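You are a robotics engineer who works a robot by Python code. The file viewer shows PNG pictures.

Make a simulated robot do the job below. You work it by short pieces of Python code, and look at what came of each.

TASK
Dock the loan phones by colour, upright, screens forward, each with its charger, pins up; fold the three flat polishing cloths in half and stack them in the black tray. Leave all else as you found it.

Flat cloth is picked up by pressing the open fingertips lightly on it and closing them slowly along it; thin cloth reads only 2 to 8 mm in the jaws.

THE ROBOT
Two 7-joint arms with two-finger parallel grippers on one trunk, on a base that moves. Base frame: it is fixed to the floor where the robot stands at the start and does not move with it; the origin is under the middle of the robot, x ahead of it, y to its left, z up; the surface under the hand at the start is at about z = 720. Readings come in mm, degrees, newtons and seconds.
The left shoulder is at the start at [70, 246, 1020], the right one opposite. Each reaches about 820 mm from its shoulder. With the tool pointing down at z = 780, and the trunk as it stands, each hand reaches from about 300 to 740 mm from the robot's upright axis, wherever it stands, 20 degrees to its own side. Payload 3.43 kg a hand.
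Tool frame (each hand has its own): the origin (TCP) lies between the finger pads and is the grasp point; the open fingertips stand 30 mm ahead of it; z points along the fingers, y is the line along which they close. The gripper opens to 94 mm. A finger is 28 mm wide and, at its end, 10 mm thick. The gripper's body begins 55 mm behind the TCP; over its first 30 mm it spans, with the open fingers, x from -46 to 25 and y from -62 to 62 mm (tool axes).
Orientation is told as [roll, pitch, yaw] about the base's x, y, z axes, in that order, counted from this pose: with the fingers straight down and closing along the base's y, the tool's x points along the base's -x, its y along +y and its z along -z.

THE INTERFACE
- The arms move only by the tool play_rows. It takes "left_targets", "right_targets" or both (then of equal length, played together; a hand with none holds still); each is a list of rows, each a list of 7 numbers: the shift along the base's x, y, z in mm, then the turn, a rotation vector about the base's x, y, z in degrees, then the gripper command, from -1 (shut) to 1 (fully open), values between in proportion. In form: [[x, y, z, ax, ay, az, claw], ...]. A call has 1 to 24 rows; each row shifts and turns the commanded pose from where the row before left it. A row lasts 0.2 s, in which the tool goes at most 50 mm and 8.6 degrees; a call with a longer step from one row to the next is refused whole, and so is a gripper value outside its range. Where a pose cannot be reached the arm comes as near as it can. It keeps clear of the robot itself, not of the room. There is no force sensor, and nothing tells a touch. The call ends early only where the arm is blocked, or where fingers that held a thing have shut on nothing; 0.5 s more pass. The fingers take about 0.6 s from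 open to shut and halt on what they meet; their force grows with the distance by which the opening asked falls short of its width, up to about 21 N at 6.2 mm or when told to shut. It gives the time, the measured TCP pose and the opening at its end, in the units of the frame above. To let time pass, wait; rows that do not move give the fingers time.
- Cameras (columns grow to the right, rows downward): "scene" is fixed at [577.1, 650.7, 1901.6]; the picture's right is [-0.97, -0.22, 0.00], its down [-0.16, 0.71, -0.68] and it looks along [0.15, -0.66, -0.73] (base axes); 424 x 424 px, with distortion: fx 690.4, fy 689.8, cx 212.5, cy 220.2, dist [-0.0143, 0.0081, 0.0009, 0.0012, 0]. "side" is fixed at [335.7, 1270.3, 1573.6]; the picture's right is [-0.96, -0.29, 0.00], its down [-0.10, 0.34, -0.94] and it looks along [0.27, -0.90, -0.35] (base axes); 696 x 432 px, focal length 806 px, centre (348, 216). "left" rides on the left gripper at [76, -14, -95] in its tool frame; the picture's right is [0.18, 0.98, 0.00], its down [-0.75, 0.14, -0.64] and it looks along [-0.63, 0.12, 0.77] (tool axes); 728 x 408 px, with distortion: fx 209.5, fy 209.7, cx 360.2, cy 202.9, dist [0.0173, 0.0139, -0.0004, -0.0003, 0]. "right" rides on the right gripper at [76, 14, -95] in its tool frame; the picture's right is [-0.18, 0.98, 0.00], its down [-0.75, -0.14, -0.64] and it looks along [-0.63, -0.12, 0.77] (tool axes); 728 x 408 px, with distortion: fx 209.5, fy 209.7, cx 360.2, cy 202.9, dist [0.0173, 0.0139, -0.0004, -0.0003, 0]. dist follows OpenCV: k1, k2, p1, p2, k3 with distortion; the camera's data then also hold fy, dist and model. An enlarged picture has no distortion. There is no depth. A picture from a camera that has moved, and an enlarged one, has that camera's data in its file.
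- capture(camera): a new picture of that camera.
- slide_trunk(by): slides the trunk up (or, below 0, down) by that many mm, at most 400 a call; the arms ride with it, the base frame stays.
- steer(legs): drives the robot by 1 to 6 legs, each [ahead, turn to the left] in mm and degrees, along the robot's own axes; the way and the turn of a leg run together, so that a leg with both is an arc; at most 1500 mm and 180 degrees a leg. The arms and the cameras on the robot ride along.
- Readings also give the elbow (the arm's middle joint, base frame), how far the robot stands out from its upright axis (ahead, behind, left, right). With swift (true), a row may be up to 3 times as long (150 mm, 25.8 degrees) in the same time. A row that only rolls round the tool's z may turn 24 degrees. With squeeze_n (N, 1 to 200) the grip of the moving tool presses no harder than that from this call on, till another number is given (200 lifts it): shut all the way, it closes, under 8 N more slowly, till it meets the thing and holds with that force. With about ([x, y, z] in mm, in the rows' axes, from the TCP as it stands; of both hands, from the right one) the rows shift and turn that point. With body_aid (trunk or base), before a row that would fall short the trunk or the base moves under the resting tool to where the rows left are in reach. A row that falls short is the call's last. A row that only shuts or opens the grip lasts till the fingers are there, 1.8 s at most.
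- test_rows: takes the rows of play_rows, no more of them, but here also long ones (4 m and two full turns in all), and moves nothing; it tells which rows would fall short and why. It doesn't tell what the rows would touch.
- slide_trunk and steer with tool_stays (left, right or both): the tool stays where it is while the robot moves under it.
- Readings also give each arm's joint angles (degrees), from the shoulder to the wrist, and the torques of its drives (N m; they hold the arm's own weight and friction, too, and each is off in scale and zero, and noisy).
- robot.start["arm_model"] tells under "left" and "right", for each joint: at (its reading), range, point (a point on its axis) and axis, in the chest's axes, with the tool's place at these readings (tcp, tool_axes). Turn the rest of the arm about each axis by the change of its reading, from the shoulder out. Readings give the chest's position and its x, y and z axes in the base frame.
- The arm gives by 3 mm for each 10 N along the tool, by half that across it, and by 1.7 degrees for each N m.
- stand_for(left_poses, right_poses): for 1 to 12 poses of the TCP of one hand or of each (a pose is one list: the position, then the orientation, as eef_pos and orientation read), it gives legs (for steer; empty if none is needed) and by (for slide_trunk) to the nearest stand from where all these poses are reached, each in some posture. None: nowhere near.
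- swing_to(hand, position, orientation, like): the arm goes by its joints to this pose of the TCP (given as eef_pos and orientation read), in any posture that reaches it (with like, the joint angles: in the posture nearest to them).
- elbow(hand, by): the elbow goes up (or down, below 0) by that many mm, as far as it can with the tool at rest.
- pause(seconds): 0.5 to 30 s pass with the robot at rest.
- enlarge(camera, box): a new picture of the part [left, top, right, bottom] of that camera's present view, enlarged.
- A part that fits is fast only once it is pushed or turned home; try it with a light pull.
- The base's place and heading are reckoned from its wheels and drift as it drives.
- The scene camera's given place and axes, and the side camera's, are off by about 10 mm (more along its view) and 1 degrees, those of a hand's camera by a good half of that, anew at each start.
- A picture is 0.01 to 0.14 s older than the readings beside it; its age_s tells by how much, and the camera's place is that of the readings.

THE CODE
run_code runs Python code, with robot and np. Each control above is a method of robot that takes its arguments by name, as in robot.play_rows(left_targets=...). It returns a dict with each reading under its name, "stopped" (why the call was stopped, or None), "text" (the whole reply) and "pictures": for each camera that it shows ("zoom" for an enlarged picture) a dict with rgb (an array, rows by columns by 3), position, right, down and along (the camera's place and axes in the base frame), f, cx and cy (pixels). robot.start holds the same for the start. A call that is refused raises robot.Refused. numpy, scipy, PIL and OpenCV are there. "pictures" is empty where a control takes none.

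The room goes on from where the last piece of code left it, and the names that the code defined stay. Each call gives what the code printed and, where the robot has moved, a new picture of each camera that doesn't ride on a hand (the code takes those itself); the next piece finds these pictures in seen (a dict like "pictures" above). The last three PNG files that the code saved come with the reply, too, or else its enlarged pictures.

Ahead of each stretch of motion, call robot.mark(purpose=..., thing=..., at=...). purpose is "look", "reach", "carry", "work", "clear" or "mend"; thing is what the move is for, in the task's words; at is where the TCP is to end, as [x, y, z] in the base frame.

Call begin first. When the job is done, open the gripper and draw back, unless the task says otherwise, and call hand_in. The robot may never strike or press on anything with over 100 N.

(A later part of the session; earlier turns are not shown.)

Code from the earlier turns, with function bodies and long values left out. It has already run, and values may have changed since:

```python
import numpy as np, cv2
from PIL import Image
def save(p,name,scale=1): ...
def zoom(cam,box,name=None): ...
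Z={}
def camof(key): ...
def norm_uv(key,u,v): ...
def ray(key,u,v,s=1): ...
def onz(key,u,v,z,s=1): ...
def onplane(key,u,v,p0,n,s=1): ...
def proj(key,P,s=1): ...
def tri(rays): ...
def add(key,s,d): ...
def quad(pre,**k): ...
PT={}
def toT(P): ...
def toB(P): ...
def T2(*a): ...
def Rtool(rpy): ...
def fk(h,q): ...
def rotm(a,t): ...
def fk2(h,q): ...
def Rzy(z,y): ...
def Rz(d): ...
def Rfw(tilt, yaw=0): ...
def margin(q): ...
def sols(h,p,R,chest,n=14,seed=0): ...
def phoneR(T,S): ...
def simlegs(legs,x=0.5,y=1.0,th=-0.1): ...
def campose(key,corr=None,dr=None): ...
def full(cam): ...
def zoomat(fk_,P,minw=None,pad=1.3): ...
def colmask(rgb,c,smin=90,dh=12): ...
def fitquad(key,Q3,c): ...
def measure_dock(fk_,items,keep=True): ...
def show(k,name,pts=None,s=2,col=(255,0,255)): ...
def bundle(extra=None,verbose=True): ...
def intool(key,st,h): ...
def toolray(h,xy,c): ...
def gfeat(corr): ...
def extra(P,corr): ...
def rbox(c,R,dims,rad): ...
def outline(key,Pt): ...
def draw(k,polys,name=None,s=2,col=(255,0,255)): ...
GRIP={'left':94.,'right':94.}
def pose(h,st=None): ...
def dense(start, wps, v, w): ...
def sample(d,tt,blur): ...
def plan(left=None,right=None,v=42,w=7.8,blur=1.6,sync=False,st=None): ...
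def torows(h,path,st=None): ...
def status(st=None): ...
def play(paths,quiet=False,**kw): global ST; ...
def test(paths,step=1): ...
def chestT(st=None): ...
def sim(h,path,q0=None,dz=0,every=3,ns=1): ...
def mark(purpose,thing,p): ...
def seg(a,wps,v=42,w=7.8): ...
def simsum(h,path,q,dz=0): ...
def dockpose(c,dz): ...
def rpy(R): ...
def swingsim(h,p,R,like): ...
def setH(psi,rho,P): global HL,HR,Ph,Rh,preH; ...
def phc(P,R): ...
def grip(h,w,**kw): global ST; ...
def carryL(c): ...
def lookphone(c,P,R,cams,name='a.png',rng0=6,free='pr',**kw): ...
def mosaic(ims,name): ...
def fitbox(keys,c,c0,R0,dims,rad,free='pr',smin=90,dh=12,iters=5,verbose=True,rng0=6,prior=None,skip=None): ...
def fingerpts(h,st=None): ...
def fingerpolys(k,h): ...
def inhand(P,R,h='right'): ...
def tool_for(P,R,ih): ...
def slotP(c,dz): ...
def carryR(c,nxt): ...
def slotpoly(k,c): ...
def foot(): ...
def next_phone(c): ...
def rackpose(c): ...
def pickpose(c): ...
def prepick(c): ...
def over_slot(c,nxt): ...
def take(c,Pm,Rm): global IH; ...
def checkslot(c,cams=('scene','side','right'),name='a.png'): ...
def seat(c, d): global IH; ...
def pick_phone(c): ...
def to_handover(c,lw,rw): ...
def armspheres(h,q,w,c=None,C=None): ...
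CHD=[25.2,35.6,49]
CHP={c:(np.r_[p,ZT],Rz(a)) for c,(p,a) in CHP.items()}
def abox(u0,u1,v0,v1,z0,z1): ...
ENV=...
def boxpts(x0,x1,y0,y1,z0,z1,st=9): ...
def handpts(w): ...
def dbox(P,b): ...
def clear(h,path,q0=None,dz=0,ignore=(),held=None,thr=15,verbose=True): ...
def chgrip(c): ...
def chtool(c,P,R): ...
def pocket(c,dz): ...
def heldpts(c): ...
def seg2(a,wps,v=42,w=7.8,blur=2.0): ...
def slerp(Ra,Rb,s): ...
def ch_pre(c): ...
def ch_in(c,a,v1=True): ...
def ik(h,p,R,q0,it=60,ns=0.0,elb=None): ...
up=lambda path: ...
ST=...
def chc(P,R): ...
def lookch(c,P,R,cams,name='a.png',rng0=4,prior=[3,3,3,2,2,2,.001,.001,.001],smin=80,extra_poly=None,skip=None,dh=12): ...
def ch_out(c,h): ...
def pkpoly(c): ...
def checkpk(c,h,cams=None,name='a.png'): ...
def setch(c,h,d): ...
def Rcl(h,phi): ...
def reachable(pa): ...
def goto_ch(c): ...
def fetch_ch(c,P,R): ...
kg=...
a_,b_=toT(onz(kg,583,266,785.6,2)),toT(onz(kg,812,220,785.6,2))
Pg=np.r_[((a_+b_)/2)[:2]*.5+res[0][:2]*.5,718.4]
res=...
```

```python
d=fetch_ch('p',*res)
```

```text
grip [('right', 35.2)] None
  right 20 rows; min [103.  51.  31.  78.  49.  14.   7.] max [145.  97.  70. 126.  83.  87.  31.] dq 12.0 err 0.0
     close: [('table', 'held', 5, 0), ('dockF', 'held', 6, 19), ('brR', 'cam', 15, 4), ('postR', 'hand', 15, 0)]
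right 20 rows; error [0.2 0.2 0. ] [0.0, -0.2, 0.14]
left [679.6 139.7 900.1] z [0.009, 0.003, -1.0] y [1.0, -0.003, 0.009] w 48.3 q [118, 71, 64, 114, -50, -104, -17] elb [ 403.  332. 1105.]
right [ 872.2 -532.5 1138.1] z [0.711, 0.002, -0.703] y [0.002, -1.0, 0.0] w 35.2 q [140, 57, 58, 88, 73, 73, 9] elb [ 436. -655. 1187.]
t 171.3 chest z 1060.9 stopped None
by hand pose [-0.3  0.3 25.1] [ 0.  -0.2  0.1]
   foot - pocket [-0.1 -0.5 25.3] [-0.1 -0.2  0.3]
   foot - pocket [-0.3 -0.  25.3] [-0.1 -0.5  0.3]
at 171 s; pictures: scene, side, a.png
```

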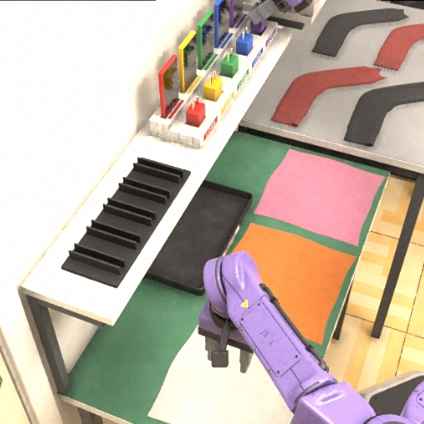

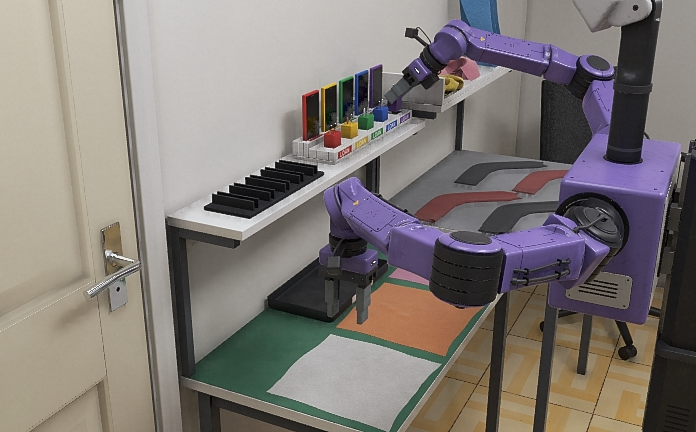

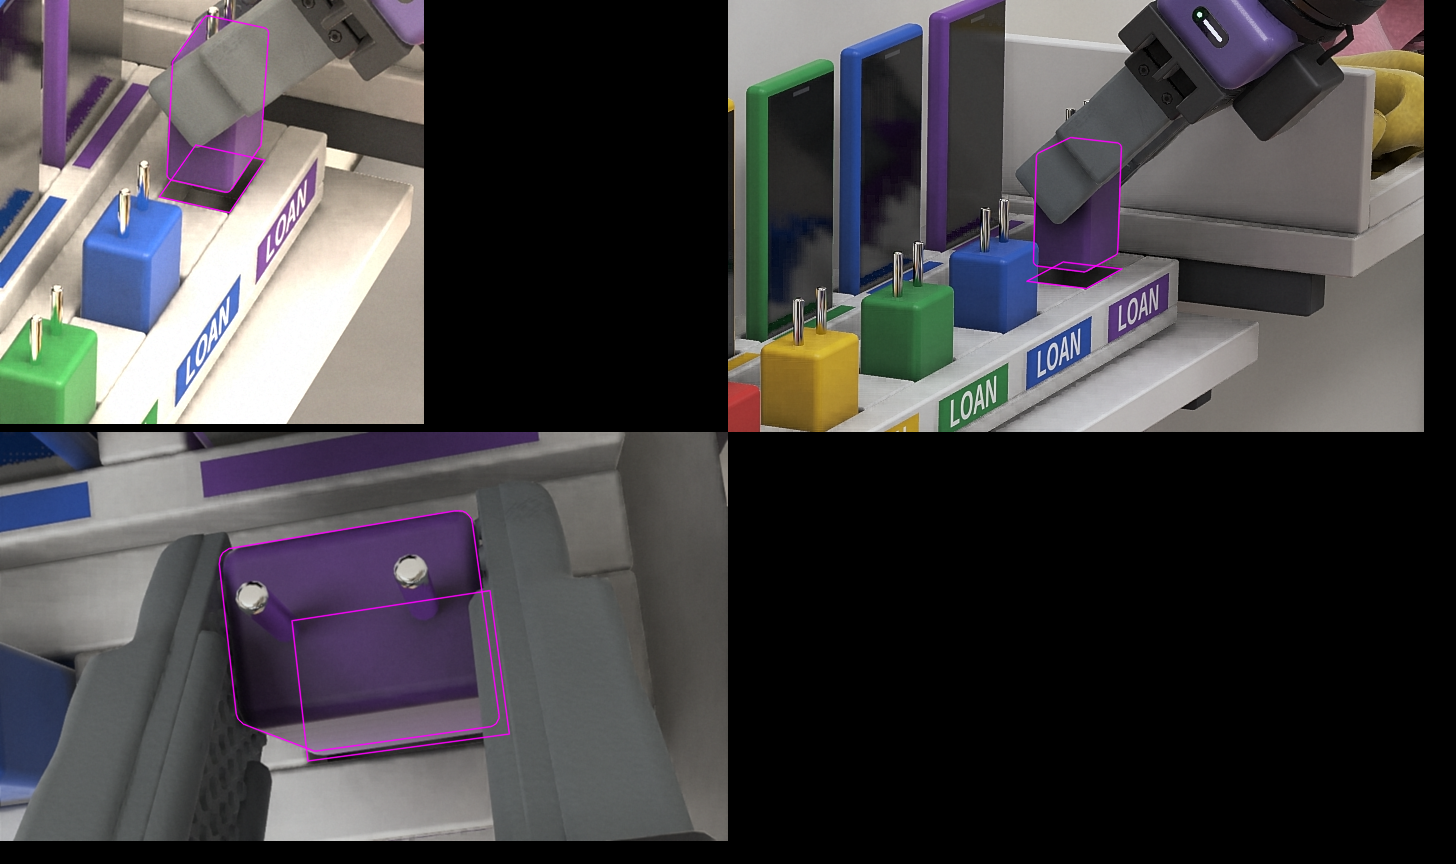

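```python
ok=setch('p','right',[-0.2,-0.1,25.3]); status()
def topview(k,u0=520,u1=1000,v0=-620,v1=260,z=718.3,s=1.5):
    us=np.arange(u1,u0,-1/s); vs=np.arange(v1,v0,-1/s); UU,VV=np.meshgrid(us,vs,indexing='ij')
    P=toB(np.c_[UU.ravel(),VV.ravel(),np.full(UU.size,z)]); o,R=campose(k); q=(P-o)@R; p=Z[k]; x=q[:,0]/q[:,2]; y=q[:,1]/q[:,2]
    if 'dist' in p:
        k1,k2,p1,p2,k3=p['dist']; r2=x*x+y*y; f=1+k1*r2+k2*r2*r2; x,y=x*f+2*p1*x*y+p2*(r2+2*x*x),y*f+p1*(r2+2*y*y)+2*p2*x*y
    mx=np.where(q[:,2]>1,x*p['f']+p['cx']-.5,-9); my=y*p.get('fy',p['f'])+p['cy']-.5
    im=cv2.remap(p['rgb'].astype(np.uint8),mx.reshape(UU.shape).astype(np.float32),my.reshape(UU.shape).astype(np.float32),cv2.INTER_LINEAR)
    for u in range(int(np.ceil(u0/50))*50,int(u1),50):
        r_=int((u1-u)*s); im[r_,::6]=(255,255,0); cv2.putText(im,str(u),(2,r_-2),0,.4,(255,255,0),1)
    for v in range(int(np.ceil(v0/50))*50,int(v1),50):
        c_=min(int((v1-v)*s),im.shape[1]-1); im[::6,c_]=(255,255,0); cv2.putText(im,str(v),(c_+2,12),0,.4,(255,255,0),1)
    return im
Image.fromarray(topview('r_tab')).save('b.png'); Image.fromarray(topview('sc_tab')).save('c.png')
for n in sorted(PT):
    if n.startswith('cl_'): print(n,toT(PT[n]))
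```

```text
by hand pose [-0.5 -1.   0.3] [ 0.  -0.2  0.1]
   foot - pocket [-0.2 -0.9  0.3] [ 0.  -0.2  0.1]
   foot - pocket [-0.9 -0.3  0.3] [ 0.  -0.3  0.3]
grip [('right', 48.3)] None
left [679.5 139.6 900.2] z [0.009, 0.003, -1.0] y [1.0, -0.003, 0.009] w 48.3 q [118, 71, 64, 114, -50, -104, -17] elb [ 403.  332. 1105.]
right [ 872.  -533.5 1113. ] z [0.711, 0.002, -0.703] y [0.002, -1.0, 0.0] w 48.3 q [138, 59, 57, 91, 71, 71, 12] elb [ 434. -661. 1177.]
t 173.5 chest z 1060.9 stopped None
cl_o_FL [807.7 -56.6 718.5]
cl_o_FR [ 803.7 -306.6  717.8]
cl_o_NL [555.4 -50.2 718.1]
cl_o_NR [ 551.3 -300.1  718.2]
cl_p_FL [ 808.  -337.6  718. ]
cl_p_FR [ 803.9 -588.4  718.2]
cl_p_NL [ 555.  -330.4  718.4]
cl_p_NR [ 551.3 -579.5  718. ]
cl_w_FL [807.8 224.  719.9]
cl_w_FR [803.7 -25.7 717.8]
cl_w_NL [555.5 229.4 718.2]
cl_w_NR [551.7 -19.7 718.1]
at 174 s; pictures: scene, side, a.png, b.png, c.png
```

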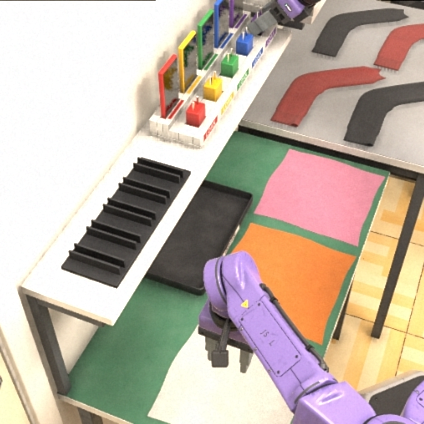

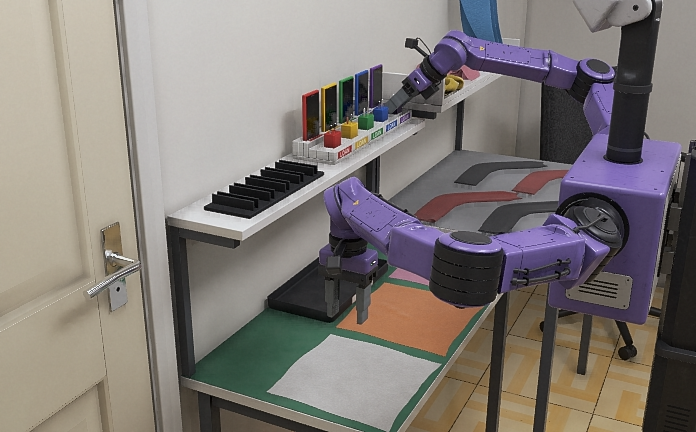

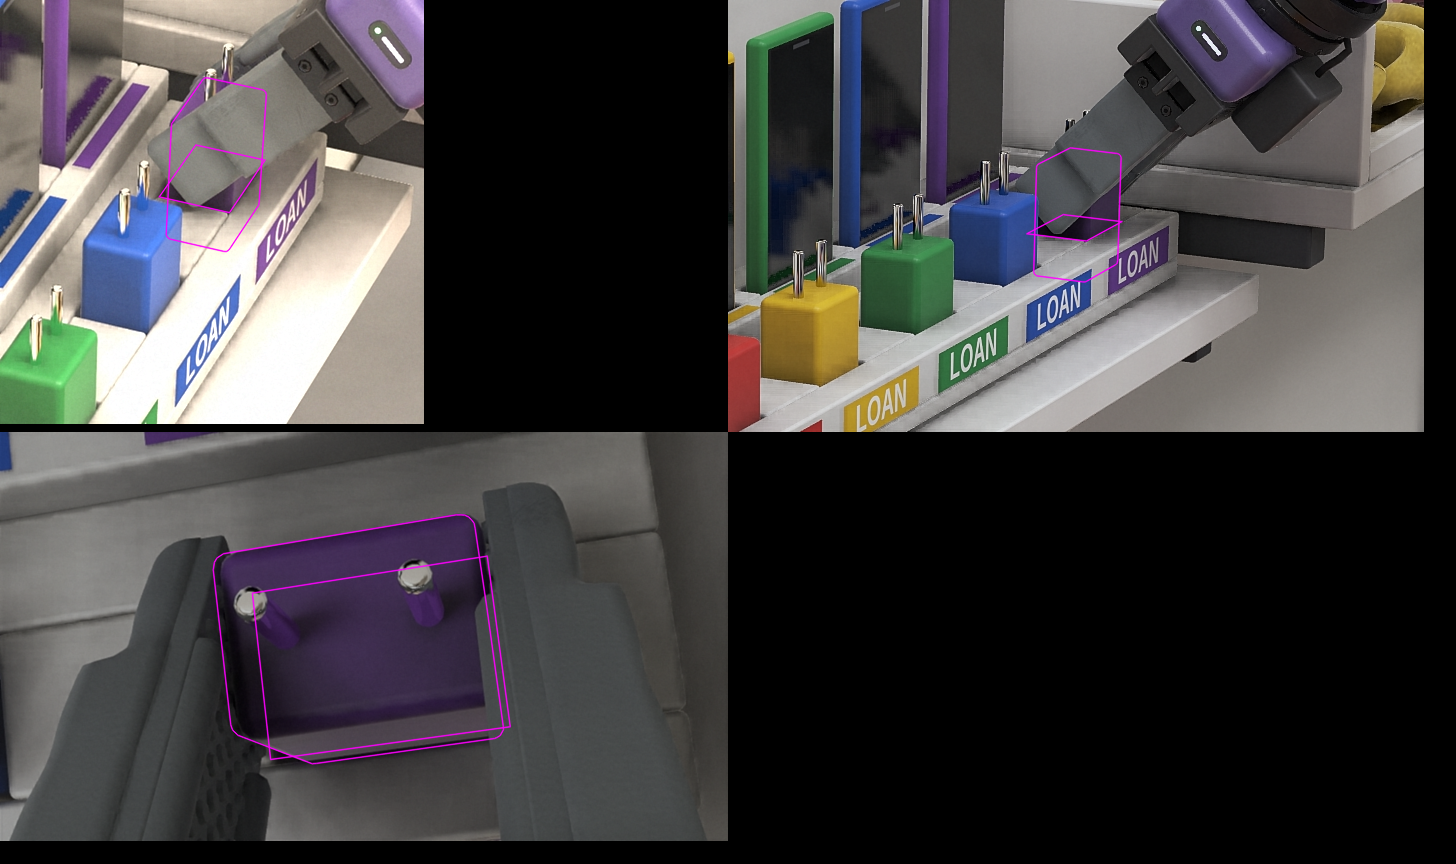

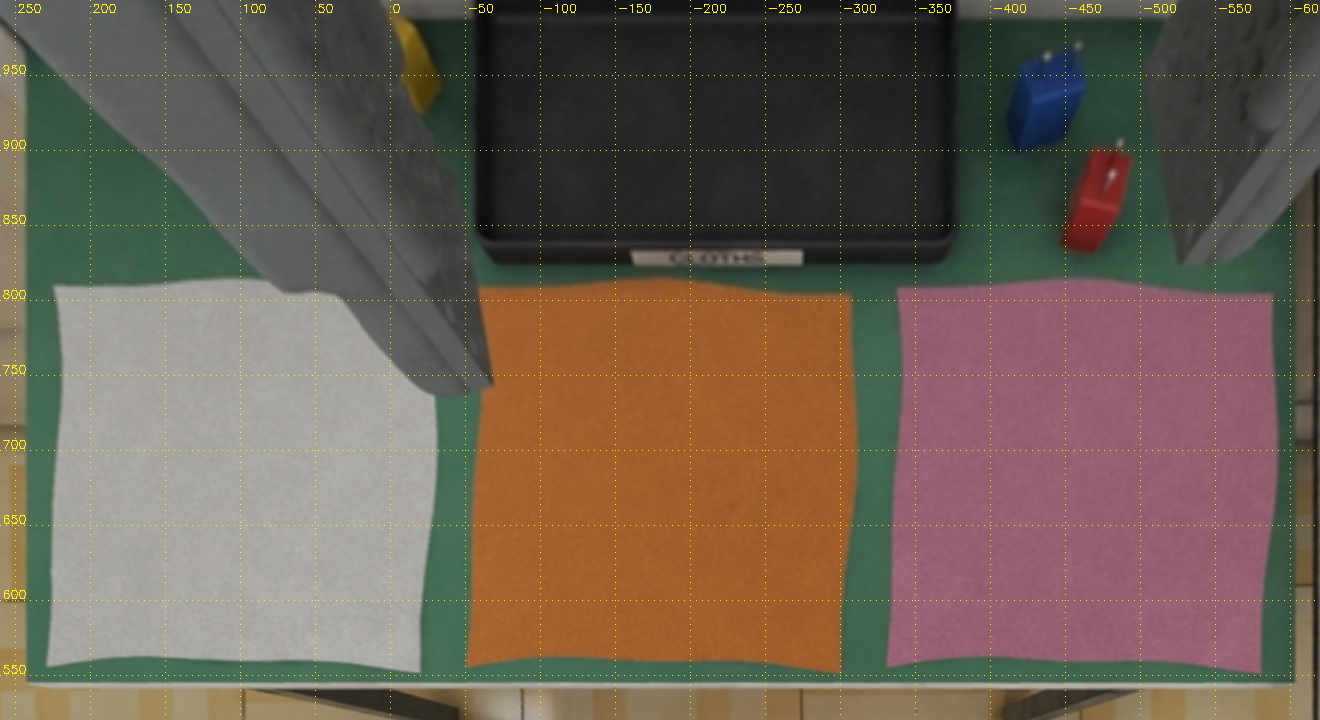

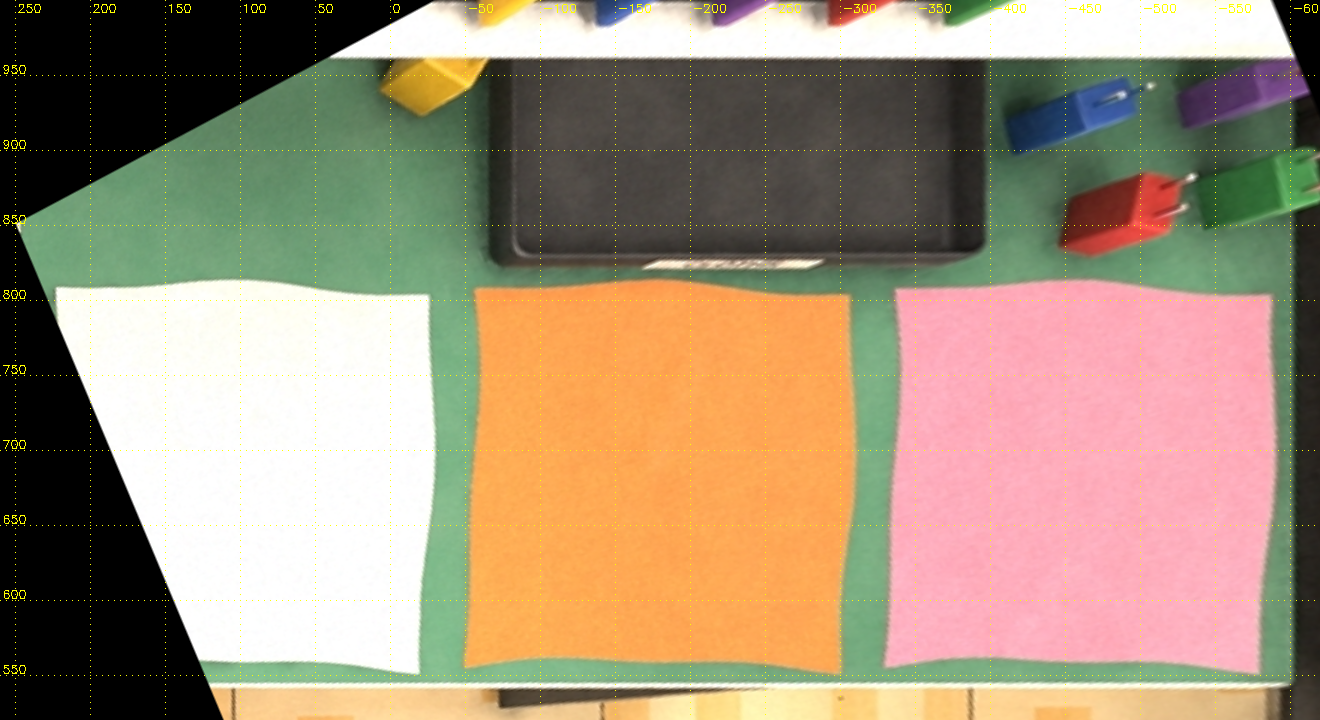

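```python
CL={'o':((682.5,-75.),(678.3,-290.)),'p':((682.5,-355.5),(678.3,-570.5)),'w':((682.7,204.5),(678.5,-10.5))}
TRAYV=-217.5; HS=('left','right')
ENV['trayF']=abox(821,827,-373,-63,717,744); ENV['tray0']=abox(821,990,-373,-63,717,721)
def tip(h,u,v,z,phi,g,sp=None):
    R=Rcl(h,phi); w=(np.array([u,v,z],float)-30*R[:,2],R,g); return w+((sp,) if sp else ())
def cloth_paths(c,h,ztop=722):
    u,v=CL[c][HS.index(h)]; vt=TRAYV+(107.5 if h=='left' else -107.5)
    up_=[tip(h,u,v,760,0,0,12),tip(h,u+5,v,865,15,0,22)]
    over=[tip(h,790,vt,872,50,0,28),tip(h,955,vt,866,60,0,28)]
    down=[tip(h,955,vt,ztop+110,60,0,12),tip(h,925,vt,ztop+85,57,0,12),tip(h,885,vt,ztop+45,50,0,12),tip(h,858,vt,ztop+14,42,0,10)]
    return up_,over,down
p,R=pose('right'); e=tip('right',*CL['o'][1],726,0,50)
wr=[(p-50*R[:,2],R,48,25),(np.array([745,-470,1080.]),slerp(R,e[1],.25),50),(np.array([690,-320,860.]),slerp(R,e[1],.95),50),tip('right',*CL['o'][1],760,0,50),e+(15,)]
wl=[(None,None,50,-9),tip('left',CL['o'][0][0],-40,800,0,50,30),tip('left',*CL['o'][0],760,0,50,30),tip('left',*CL['o'][0],726,0,50,15)]
pa=plan(left=wl,right=wr,blur=2.0,sync=True); Q_={h:clear(h,pa[h],thr=20) for h in HS}; print(reachable(pa))
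for c in 'opw':
    for h in HS:
        a=tip(h,*CL[c][HS.index(h)],717,0,0); u_,o_,d_=cloth_paths(c,h); print(c,end=''); q=ik(h,(a[0]-chestT()[0])@chestT()[1],chestT()[1].T@a[1],Q_[h],it=80,ns=.5)[0]
        clear(h,seg2(a,u_+o_+d_),q,thr=20)
```

```text
left 22 rows; min [  99.   32.   62.  106.  -67. -104.  -17.] max [118.  71.  64. 116. -49. -77.   3.] dq 5.0 err 0.0
     close: [('table', 'hand', 8, 21)]
  right 22 rows; min [89. 39. 57. 91. 55. 71. 11.] max [144.  66.  72. 119.  71. 103. 137.] dq 9.0 err 0.0
     close: [('dp', 'hand', 5, 0), ('table', 'hand', 8, 21), ('dockF', 'hand', 9, 0), ('dpp', 'hand', 12, 1)]
True
o  left 35 rows; min [  98.   16.   50.   82. -132.  -83.    2.] max [117.  38.  65. 121. -63. -58.  35.] dq 10.0 err 0.0
     close: [('table', 'hand', 3, 0), ('trayF', 'hand', 3, 34), ('tray0', 'hand', 8, 34)]
o  right 35 rows; min [ 56.  37.  77.  90.  -3.  67. 133.] max [ 97.  52. 105. 127.  54. 101. 148.] dq 9.0 err 0.0
     close: [('table', 'hand', 3, 0), ('trayF', 'hand', 3, 34), ('tray0', 'hand', 8, 34)]
p  left 40 rows; min [  80.  -19.   55.   54. -133. -101.   11.] max [104.  31.  84. 116. -63. -61.  34.] dq 7.0 err 0.0
     close: [('table', 'hand', 3, 0), ('trayF', 'hand', 3, 39), ('tray0', 'hand', 8, 39)]
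p  right 40 rows; min [56. 37. 63. 90. -3. 66. 93.] max [110.  92. 105. 131.  61.  95. 152.] dq 8.0 err 0.0
     close: [('table', 'hand', 3, 0), ('trayF', 'hand', 3, 39), ('tray0', 'hand', 8, 39)]
w  left 42 rows; min [  97.   18.   54.   82. -133.  -93.  -37.] max [117.  87.  66. 129. -66. -60.  33.] dq 7.0 err 0.0
     close: [('table', 'hand', 3, 0), ('trayF', 'hand', 3, 41), ('tray0', 'hand', 8, 41)]
w  right 42 rows; min [ 55. -15.  84.  59.  -4.  68. 134.] max [ 92.  51. 106. 125.  51. 109. 146.] dq 6.0 err 0.0
     close: [('table', 'hand', 3, 0), ('trayF', 'hand', 3, 41), ('tray0', 'hand', 8, 41)]
at 174 s; pictures: scene, side
```

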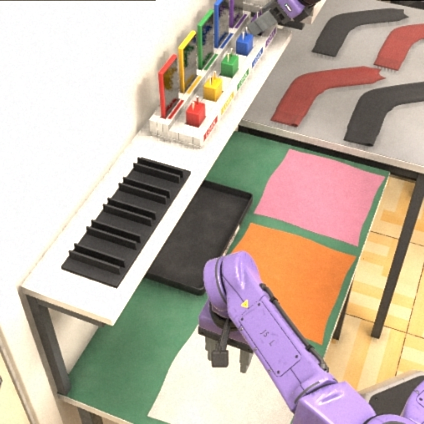

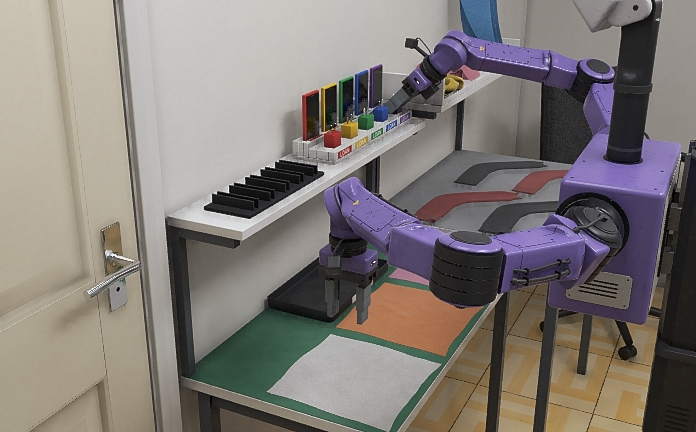

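```python
mark('reach','orange polishing cloth',tip('right',*CL['o'][1],717,0,50)[0])
play(pa); print(ST['left_joint torques'],ST['right_joint torques']); TQ0={h:np.array(ST[h+'_joint torques']) for h in HS}
kl=full('left'); kr=full('right'); kd=full('side'); ksc=full('scene')
def tips(h): 
    p,R=pose(h); return p+30*R[:,2]
ims=[]
for h,f_ in (('left',kl),('right',kr),('left',kd),('right',kd)):
    k=zoomat(f_,toB(np.vstack([fingerpts(h),tips(h)+[0,0,-10]])),pad=1.8); ims.append(draw(k,fingerpolys(k,h),None,1))
mosaic(ims,'a.png')
Image.fromarray(np.vstack([topview(kl,520,840,-340,-20,s=2.2),topview(kr,520,840,-340,-20,s=2.2)]).transpose(1,0,2)[:, :, :] if 0 else np.hstack([topview(kl,520,840,-340,-20,s=2.2),topview(kr,520,840,-340,-20,s=2.2)])).save('b.png')
```

```text
left 22 rows; error [ 0.  -0.5  0.2] [-0.0, -0.1, -0.16]
right 22 rows; error [0.6 0.3 0.4] [0.2, -0.0, -0.06]
left [682.5 -75.5 756.2] z [0.002, -0.0, -1.0] y [1.0, -0.003, 0.002] w 48.3 q [98, 32, 63, 106, -68, -78, 2] elb [ 553.  202. 1083.]
right [ 678.9 -289.7  756.4] z [0.0, 0.003, -1.0] y [-1.0, 0.001, 0.0] w 48.3 q [98, 36, 62, 108, 68, 77, 140] elb [ 557. -571. 1084.]
t 178.5 chest z 1061.6 stopped None
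[14.66, -0.93, 8.23, -1.2, 0.12, 0.01, 0.22] [13.26, -0.25, 5.69, -0.41, -0.02, 0.11, -0.15]
at 179 s; pictures: scene, side, a.png, b.png
```

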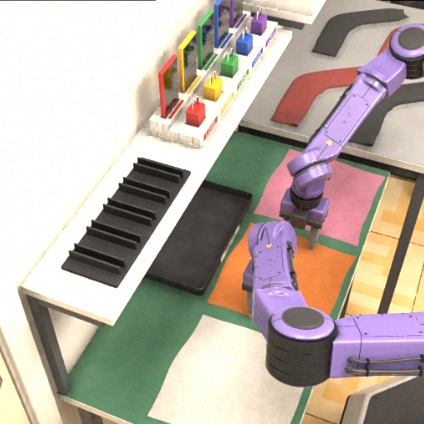

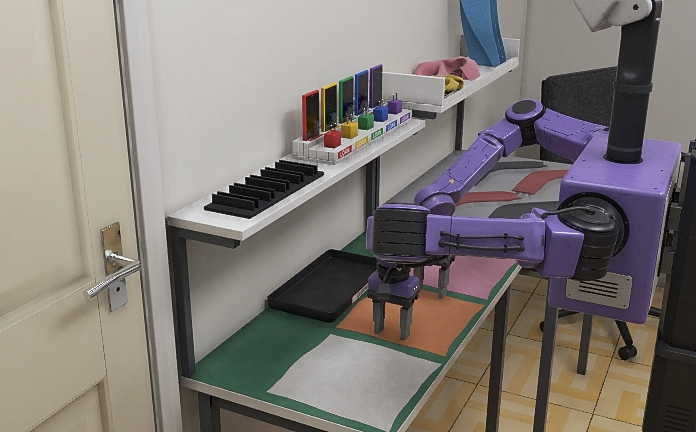

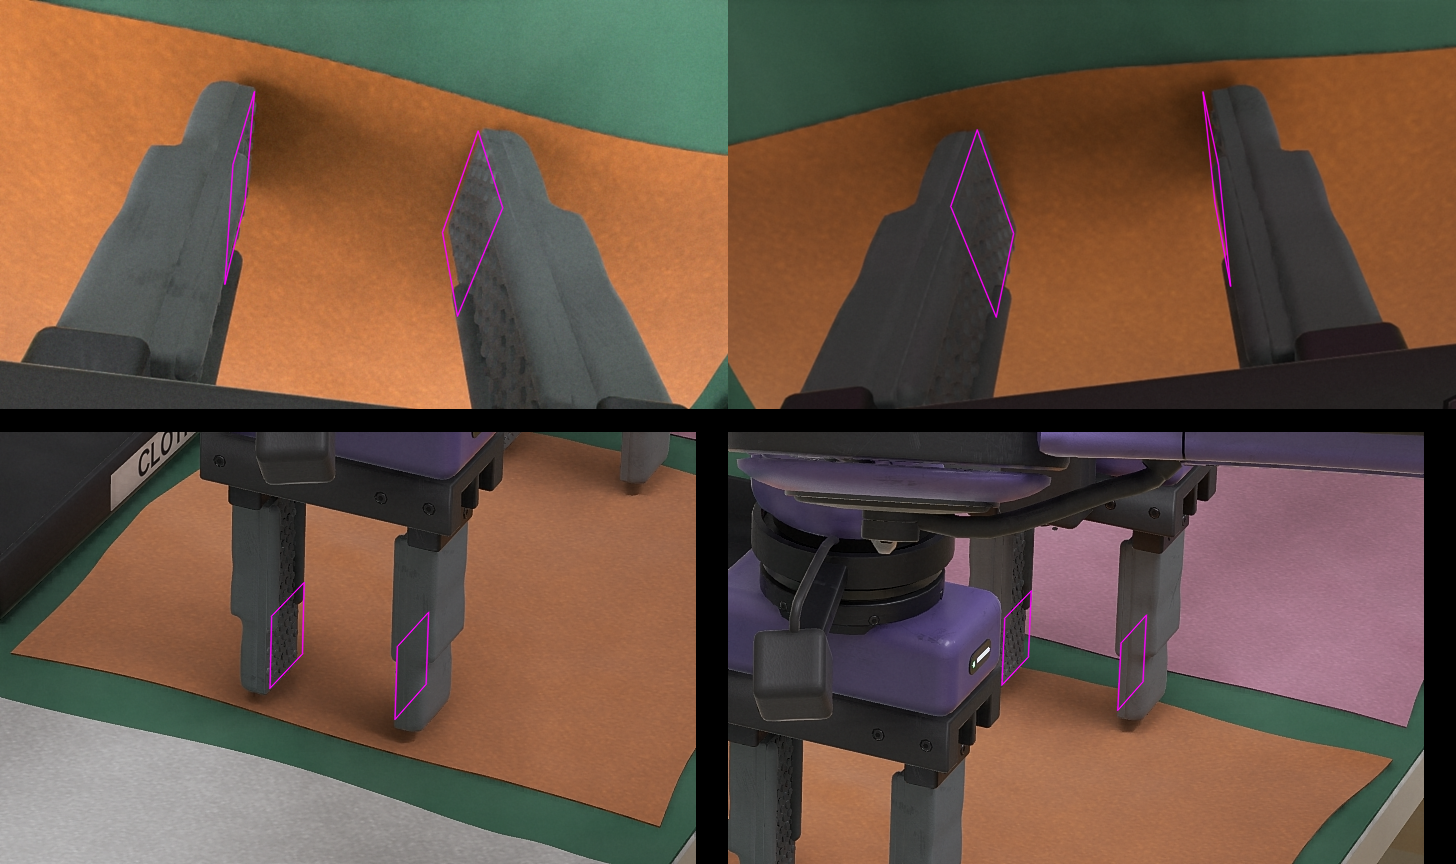

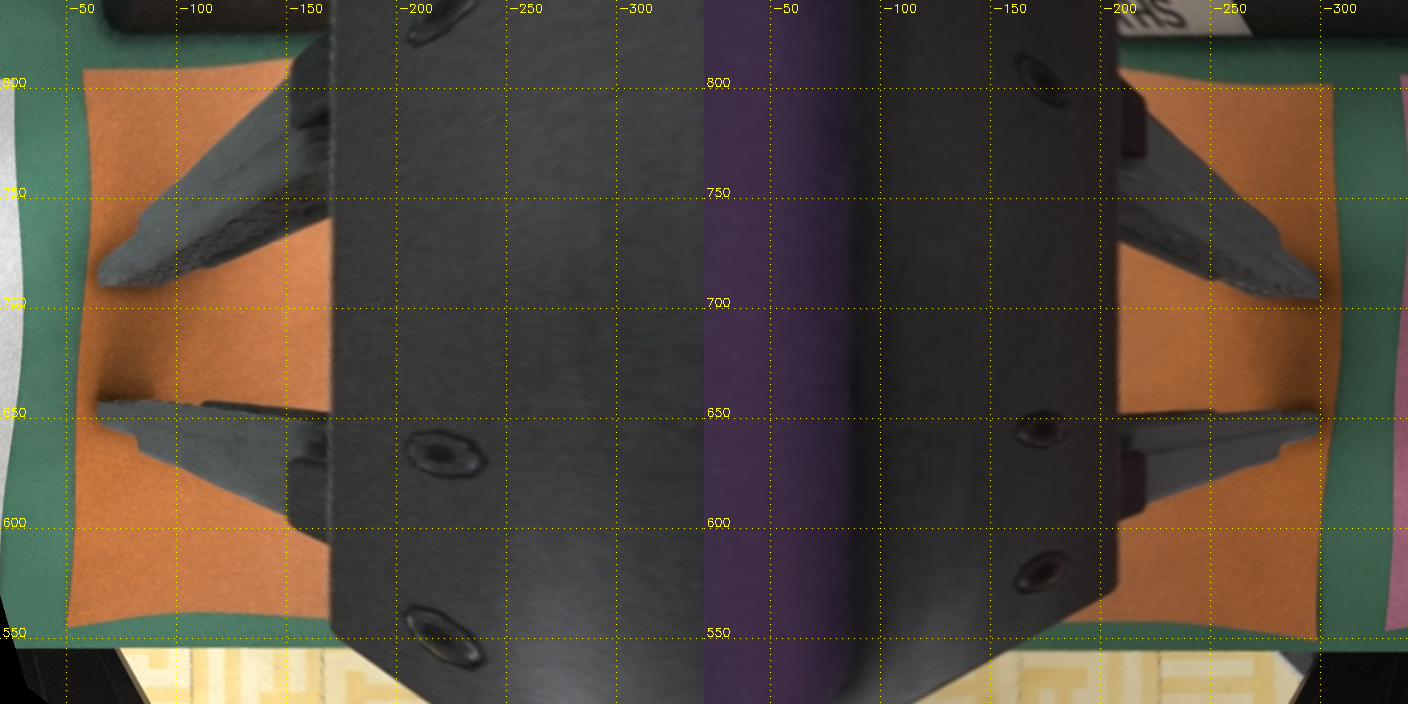

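```python
import inspect
status()
print(GRIP, TQ0)
```

```text
left [682.5 -75.5 756.2] z [0.002, -0.0, -1.0] y [1.0, -0.003, 0.002] w 48.3 q [98, 32, 63, 106, -68, -78, 2] elb [ 553.  202. 1083.]
right [ 678.9 -289.7  756.4] z [0.0, 0.003, -1.0] y [-1.0, 0.001, 0.0] w 48.3 q [98, 36, 62, 108, 68, 77, 140] elb [ 557. -571. 1084.]
t 178.5 chest z 1061.6 stopped None
{'left': 50.0, 'right': 50.0} {'left': array([14.7, -0.9,  8.2, -1.2,  0.1,  0. ,  0.2]), 'right': array([13.3, -0.2,  5.7, -0.4, -0. ,  0.1, -0.1])}
at 179 s; pictures: none, as the robot has not moved
```

```python
mark('reach','orange polishing cloth',np.array([682.5,-75,746.7]))
pa=plan(left=[tip('left',682.5,-75,716.7,0,50,4)],right=[tip('right',678.0,-290,716.7,0,50,4)])
print(len(pa['left']))
if reachable(pa): play(pa)
for h in HS:
    print(h, tips(h) , np.round(np.array(ST[[k for k in ST if k.startswith(h) and 'torque' in k][0]])-TQ0[h],1))
ks=[full('left'),full('right')]
mosaic([Z[k]['rgb'] for k in ks],'a.png')
```

```text
5
left 5 rows; error [0.  0.8 4.7] [-0.1, -0.0, 0.34]
right 5 rows; error [ 0.3 -0.   4.6] [0.1, -0.2, -0.06]
left [682.5 -74.2 751.4] z [0.0, -0.002, -1.0] y [1.0, 0.006, 0.0] w 48.3 q [97, 32, 62, 105, -68, -77, 2] elb [ 553.  201. 1080.]
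right [ 678.3 -290.   751.3] z [0.003, 0.002, -1.0] y [-1.0, 0.001, -0.003] w 48.1 q [98, 35, 61, 108, 67, 77, 141] elb [ 558. -570. 1082.]
t 179.8 chest z 1062.0 stopped None
left [682.5 -74.3 721.4] [-3.5 -1.4 -3.5 -0.4  0.1  0.3  0. ]
right [ 678.5 -290.   721.3] [-4.4 -1.  -1.5  0.6  0.6  0.1  0. ]
at 180 s; pictures: scene, side, a.png
```

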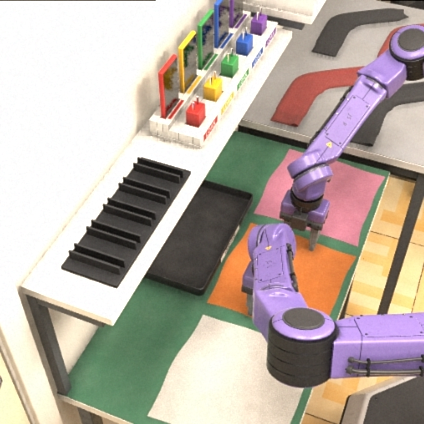

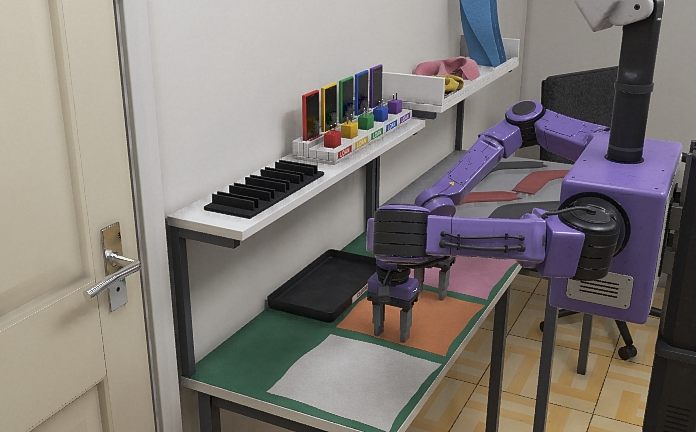

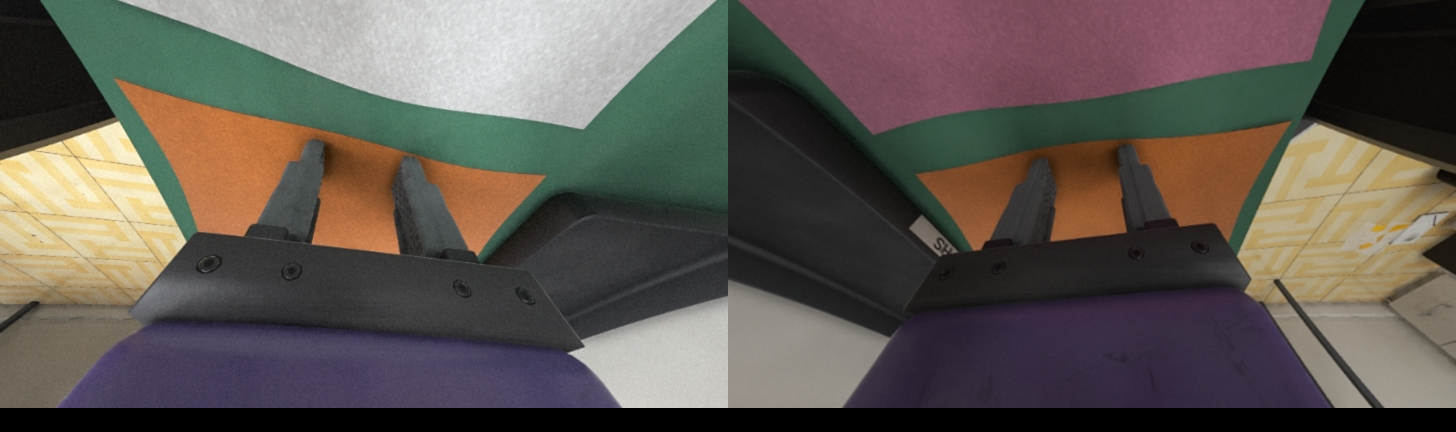

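```python
def tq(h): return np.array(ST[h+'_joint torques'])
def ramp(ws,dz=None):
    global ST
    rows=[[0,0,(dz[i] if dz else 0),0,0,0,float(2*w/94-1)] for i,w in enumerate(ws)]
    ST=robot.play_rows(left_targets=rows,right_targets=rows)
    for h in HS: GRIP[h]=ws[-1]
    for h in HS: print(h,tips(h),'w',ST[h+'_gripper_width'],np.round(tq(h)-TQ0[h],1))
    print(ST['t'],ST['stopped'])
mark('reach','orange polishing cloth',np.array([682.5,-75,751]))
ramp([44,38,32])
ks=[full('left'),full('right')]
mosaic([Z[k]['rgb'] for k in ks],'a.png')
```

```text
left [680.9 -74.7 721.4] w 30.8 [-3.  -0.2 -3.1 -0.4 -0.2  0.2  0. ]
right [ 676.  -289.7  721.4] w 31.1 [-3.  -0.8 -1.6 -1.2 -0.5 -0.4 -0. ]
181.2 None
at 181 s; pictures: scene, side, a.png
```

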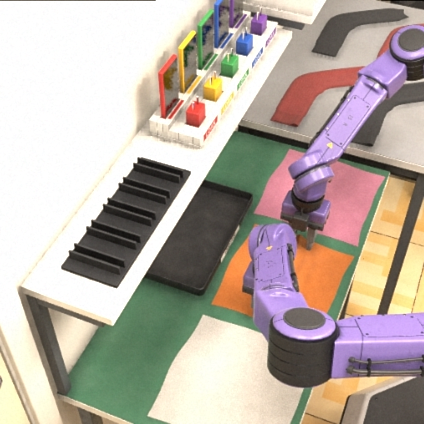

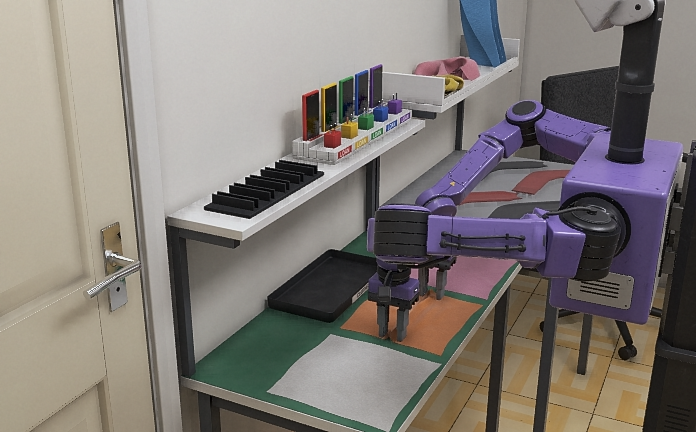

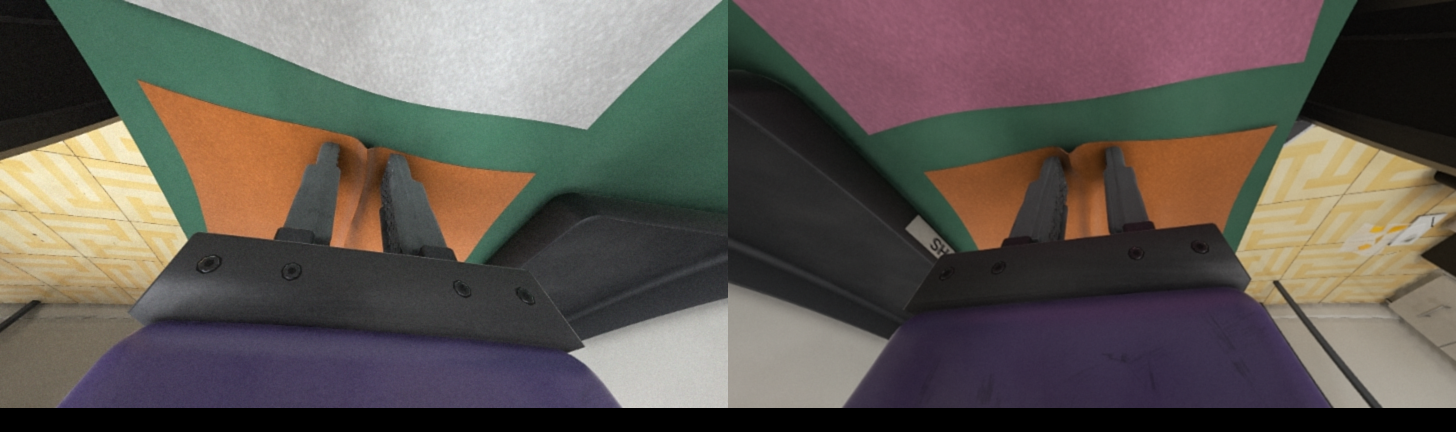

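```python
ramp([26,20,14,7,0,0])
ks=[full('left'),full('right')]
zs=[zoomat(k,toB(np.array([[tips(h)[0]+a,tips(h)[1]+b,c] for a in(-60,60) for b in (-25,25) for c in (718,750)])),pad=1.1) for k,h in zip(ks,HS)]
mosaic([Z[k]['rgb'] for k in ks+zs],'a.png')
```

```text
left [682.1 -74.6 721.5] w 23.7 [-0.4  0.  -0.9 -0.4 -0.2 -0.  -0. ]
right [ 677.5 -289.5  721.5] w 26.7 [-0.7  0.   0.  -0.7  0.   0.1 -0.1]
182.4 stopped in row 1 (right hand): the held thing left the tool; the commanded pose is now the measured one
at 182 s; pictures: scene, side, a.png
```

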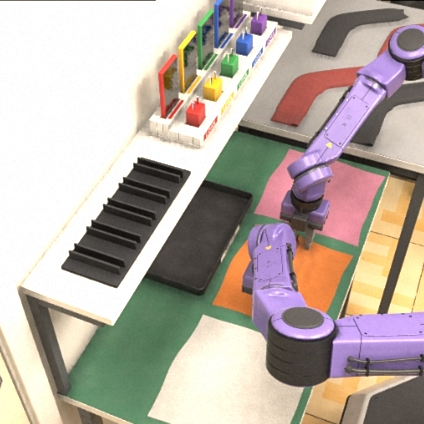

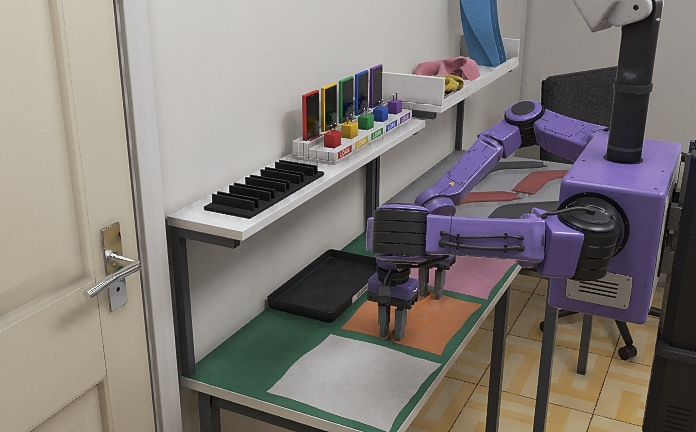

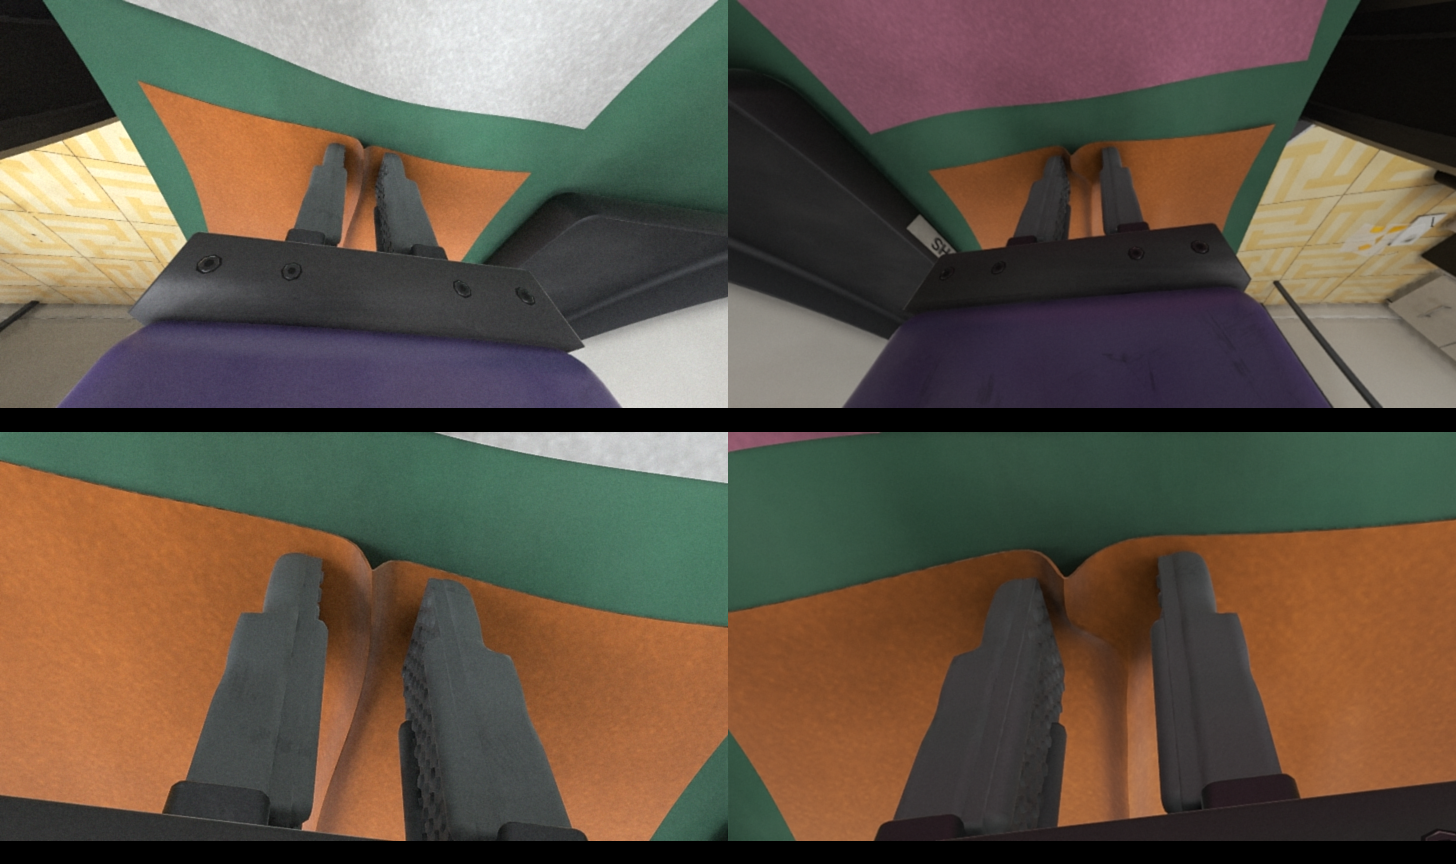

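```python
ramp([25,19,13,6,0,0],dz=[-2.5,0,0,0,0,0])
ks=[full('left'),full('right')]
zs=[zoomat(k,toB(np.array([[tips(h)[0]+a,tips(h)[1]+b,c] for a in(-60,60) for b in (-25,25) for c in (718,750)])),pad=1.1) for k,h in zip(ks,HS)]
mosaic([Z[k]['rgb'] for k in ks+zs],'a.png')
```

```text
left [682.5 -74.8 721.4] w 3.2 [-3.  -0.9 -2.5  0.2  0.1  0.1 -0. ]
right [ 677.2 -289.2  721.8] w 6.9 [-3.1 -0.1 -1.1 -0.6 -0.1  0.   0. ]
188.8 None
at 189 s; pictures: scene, side, a.png
```

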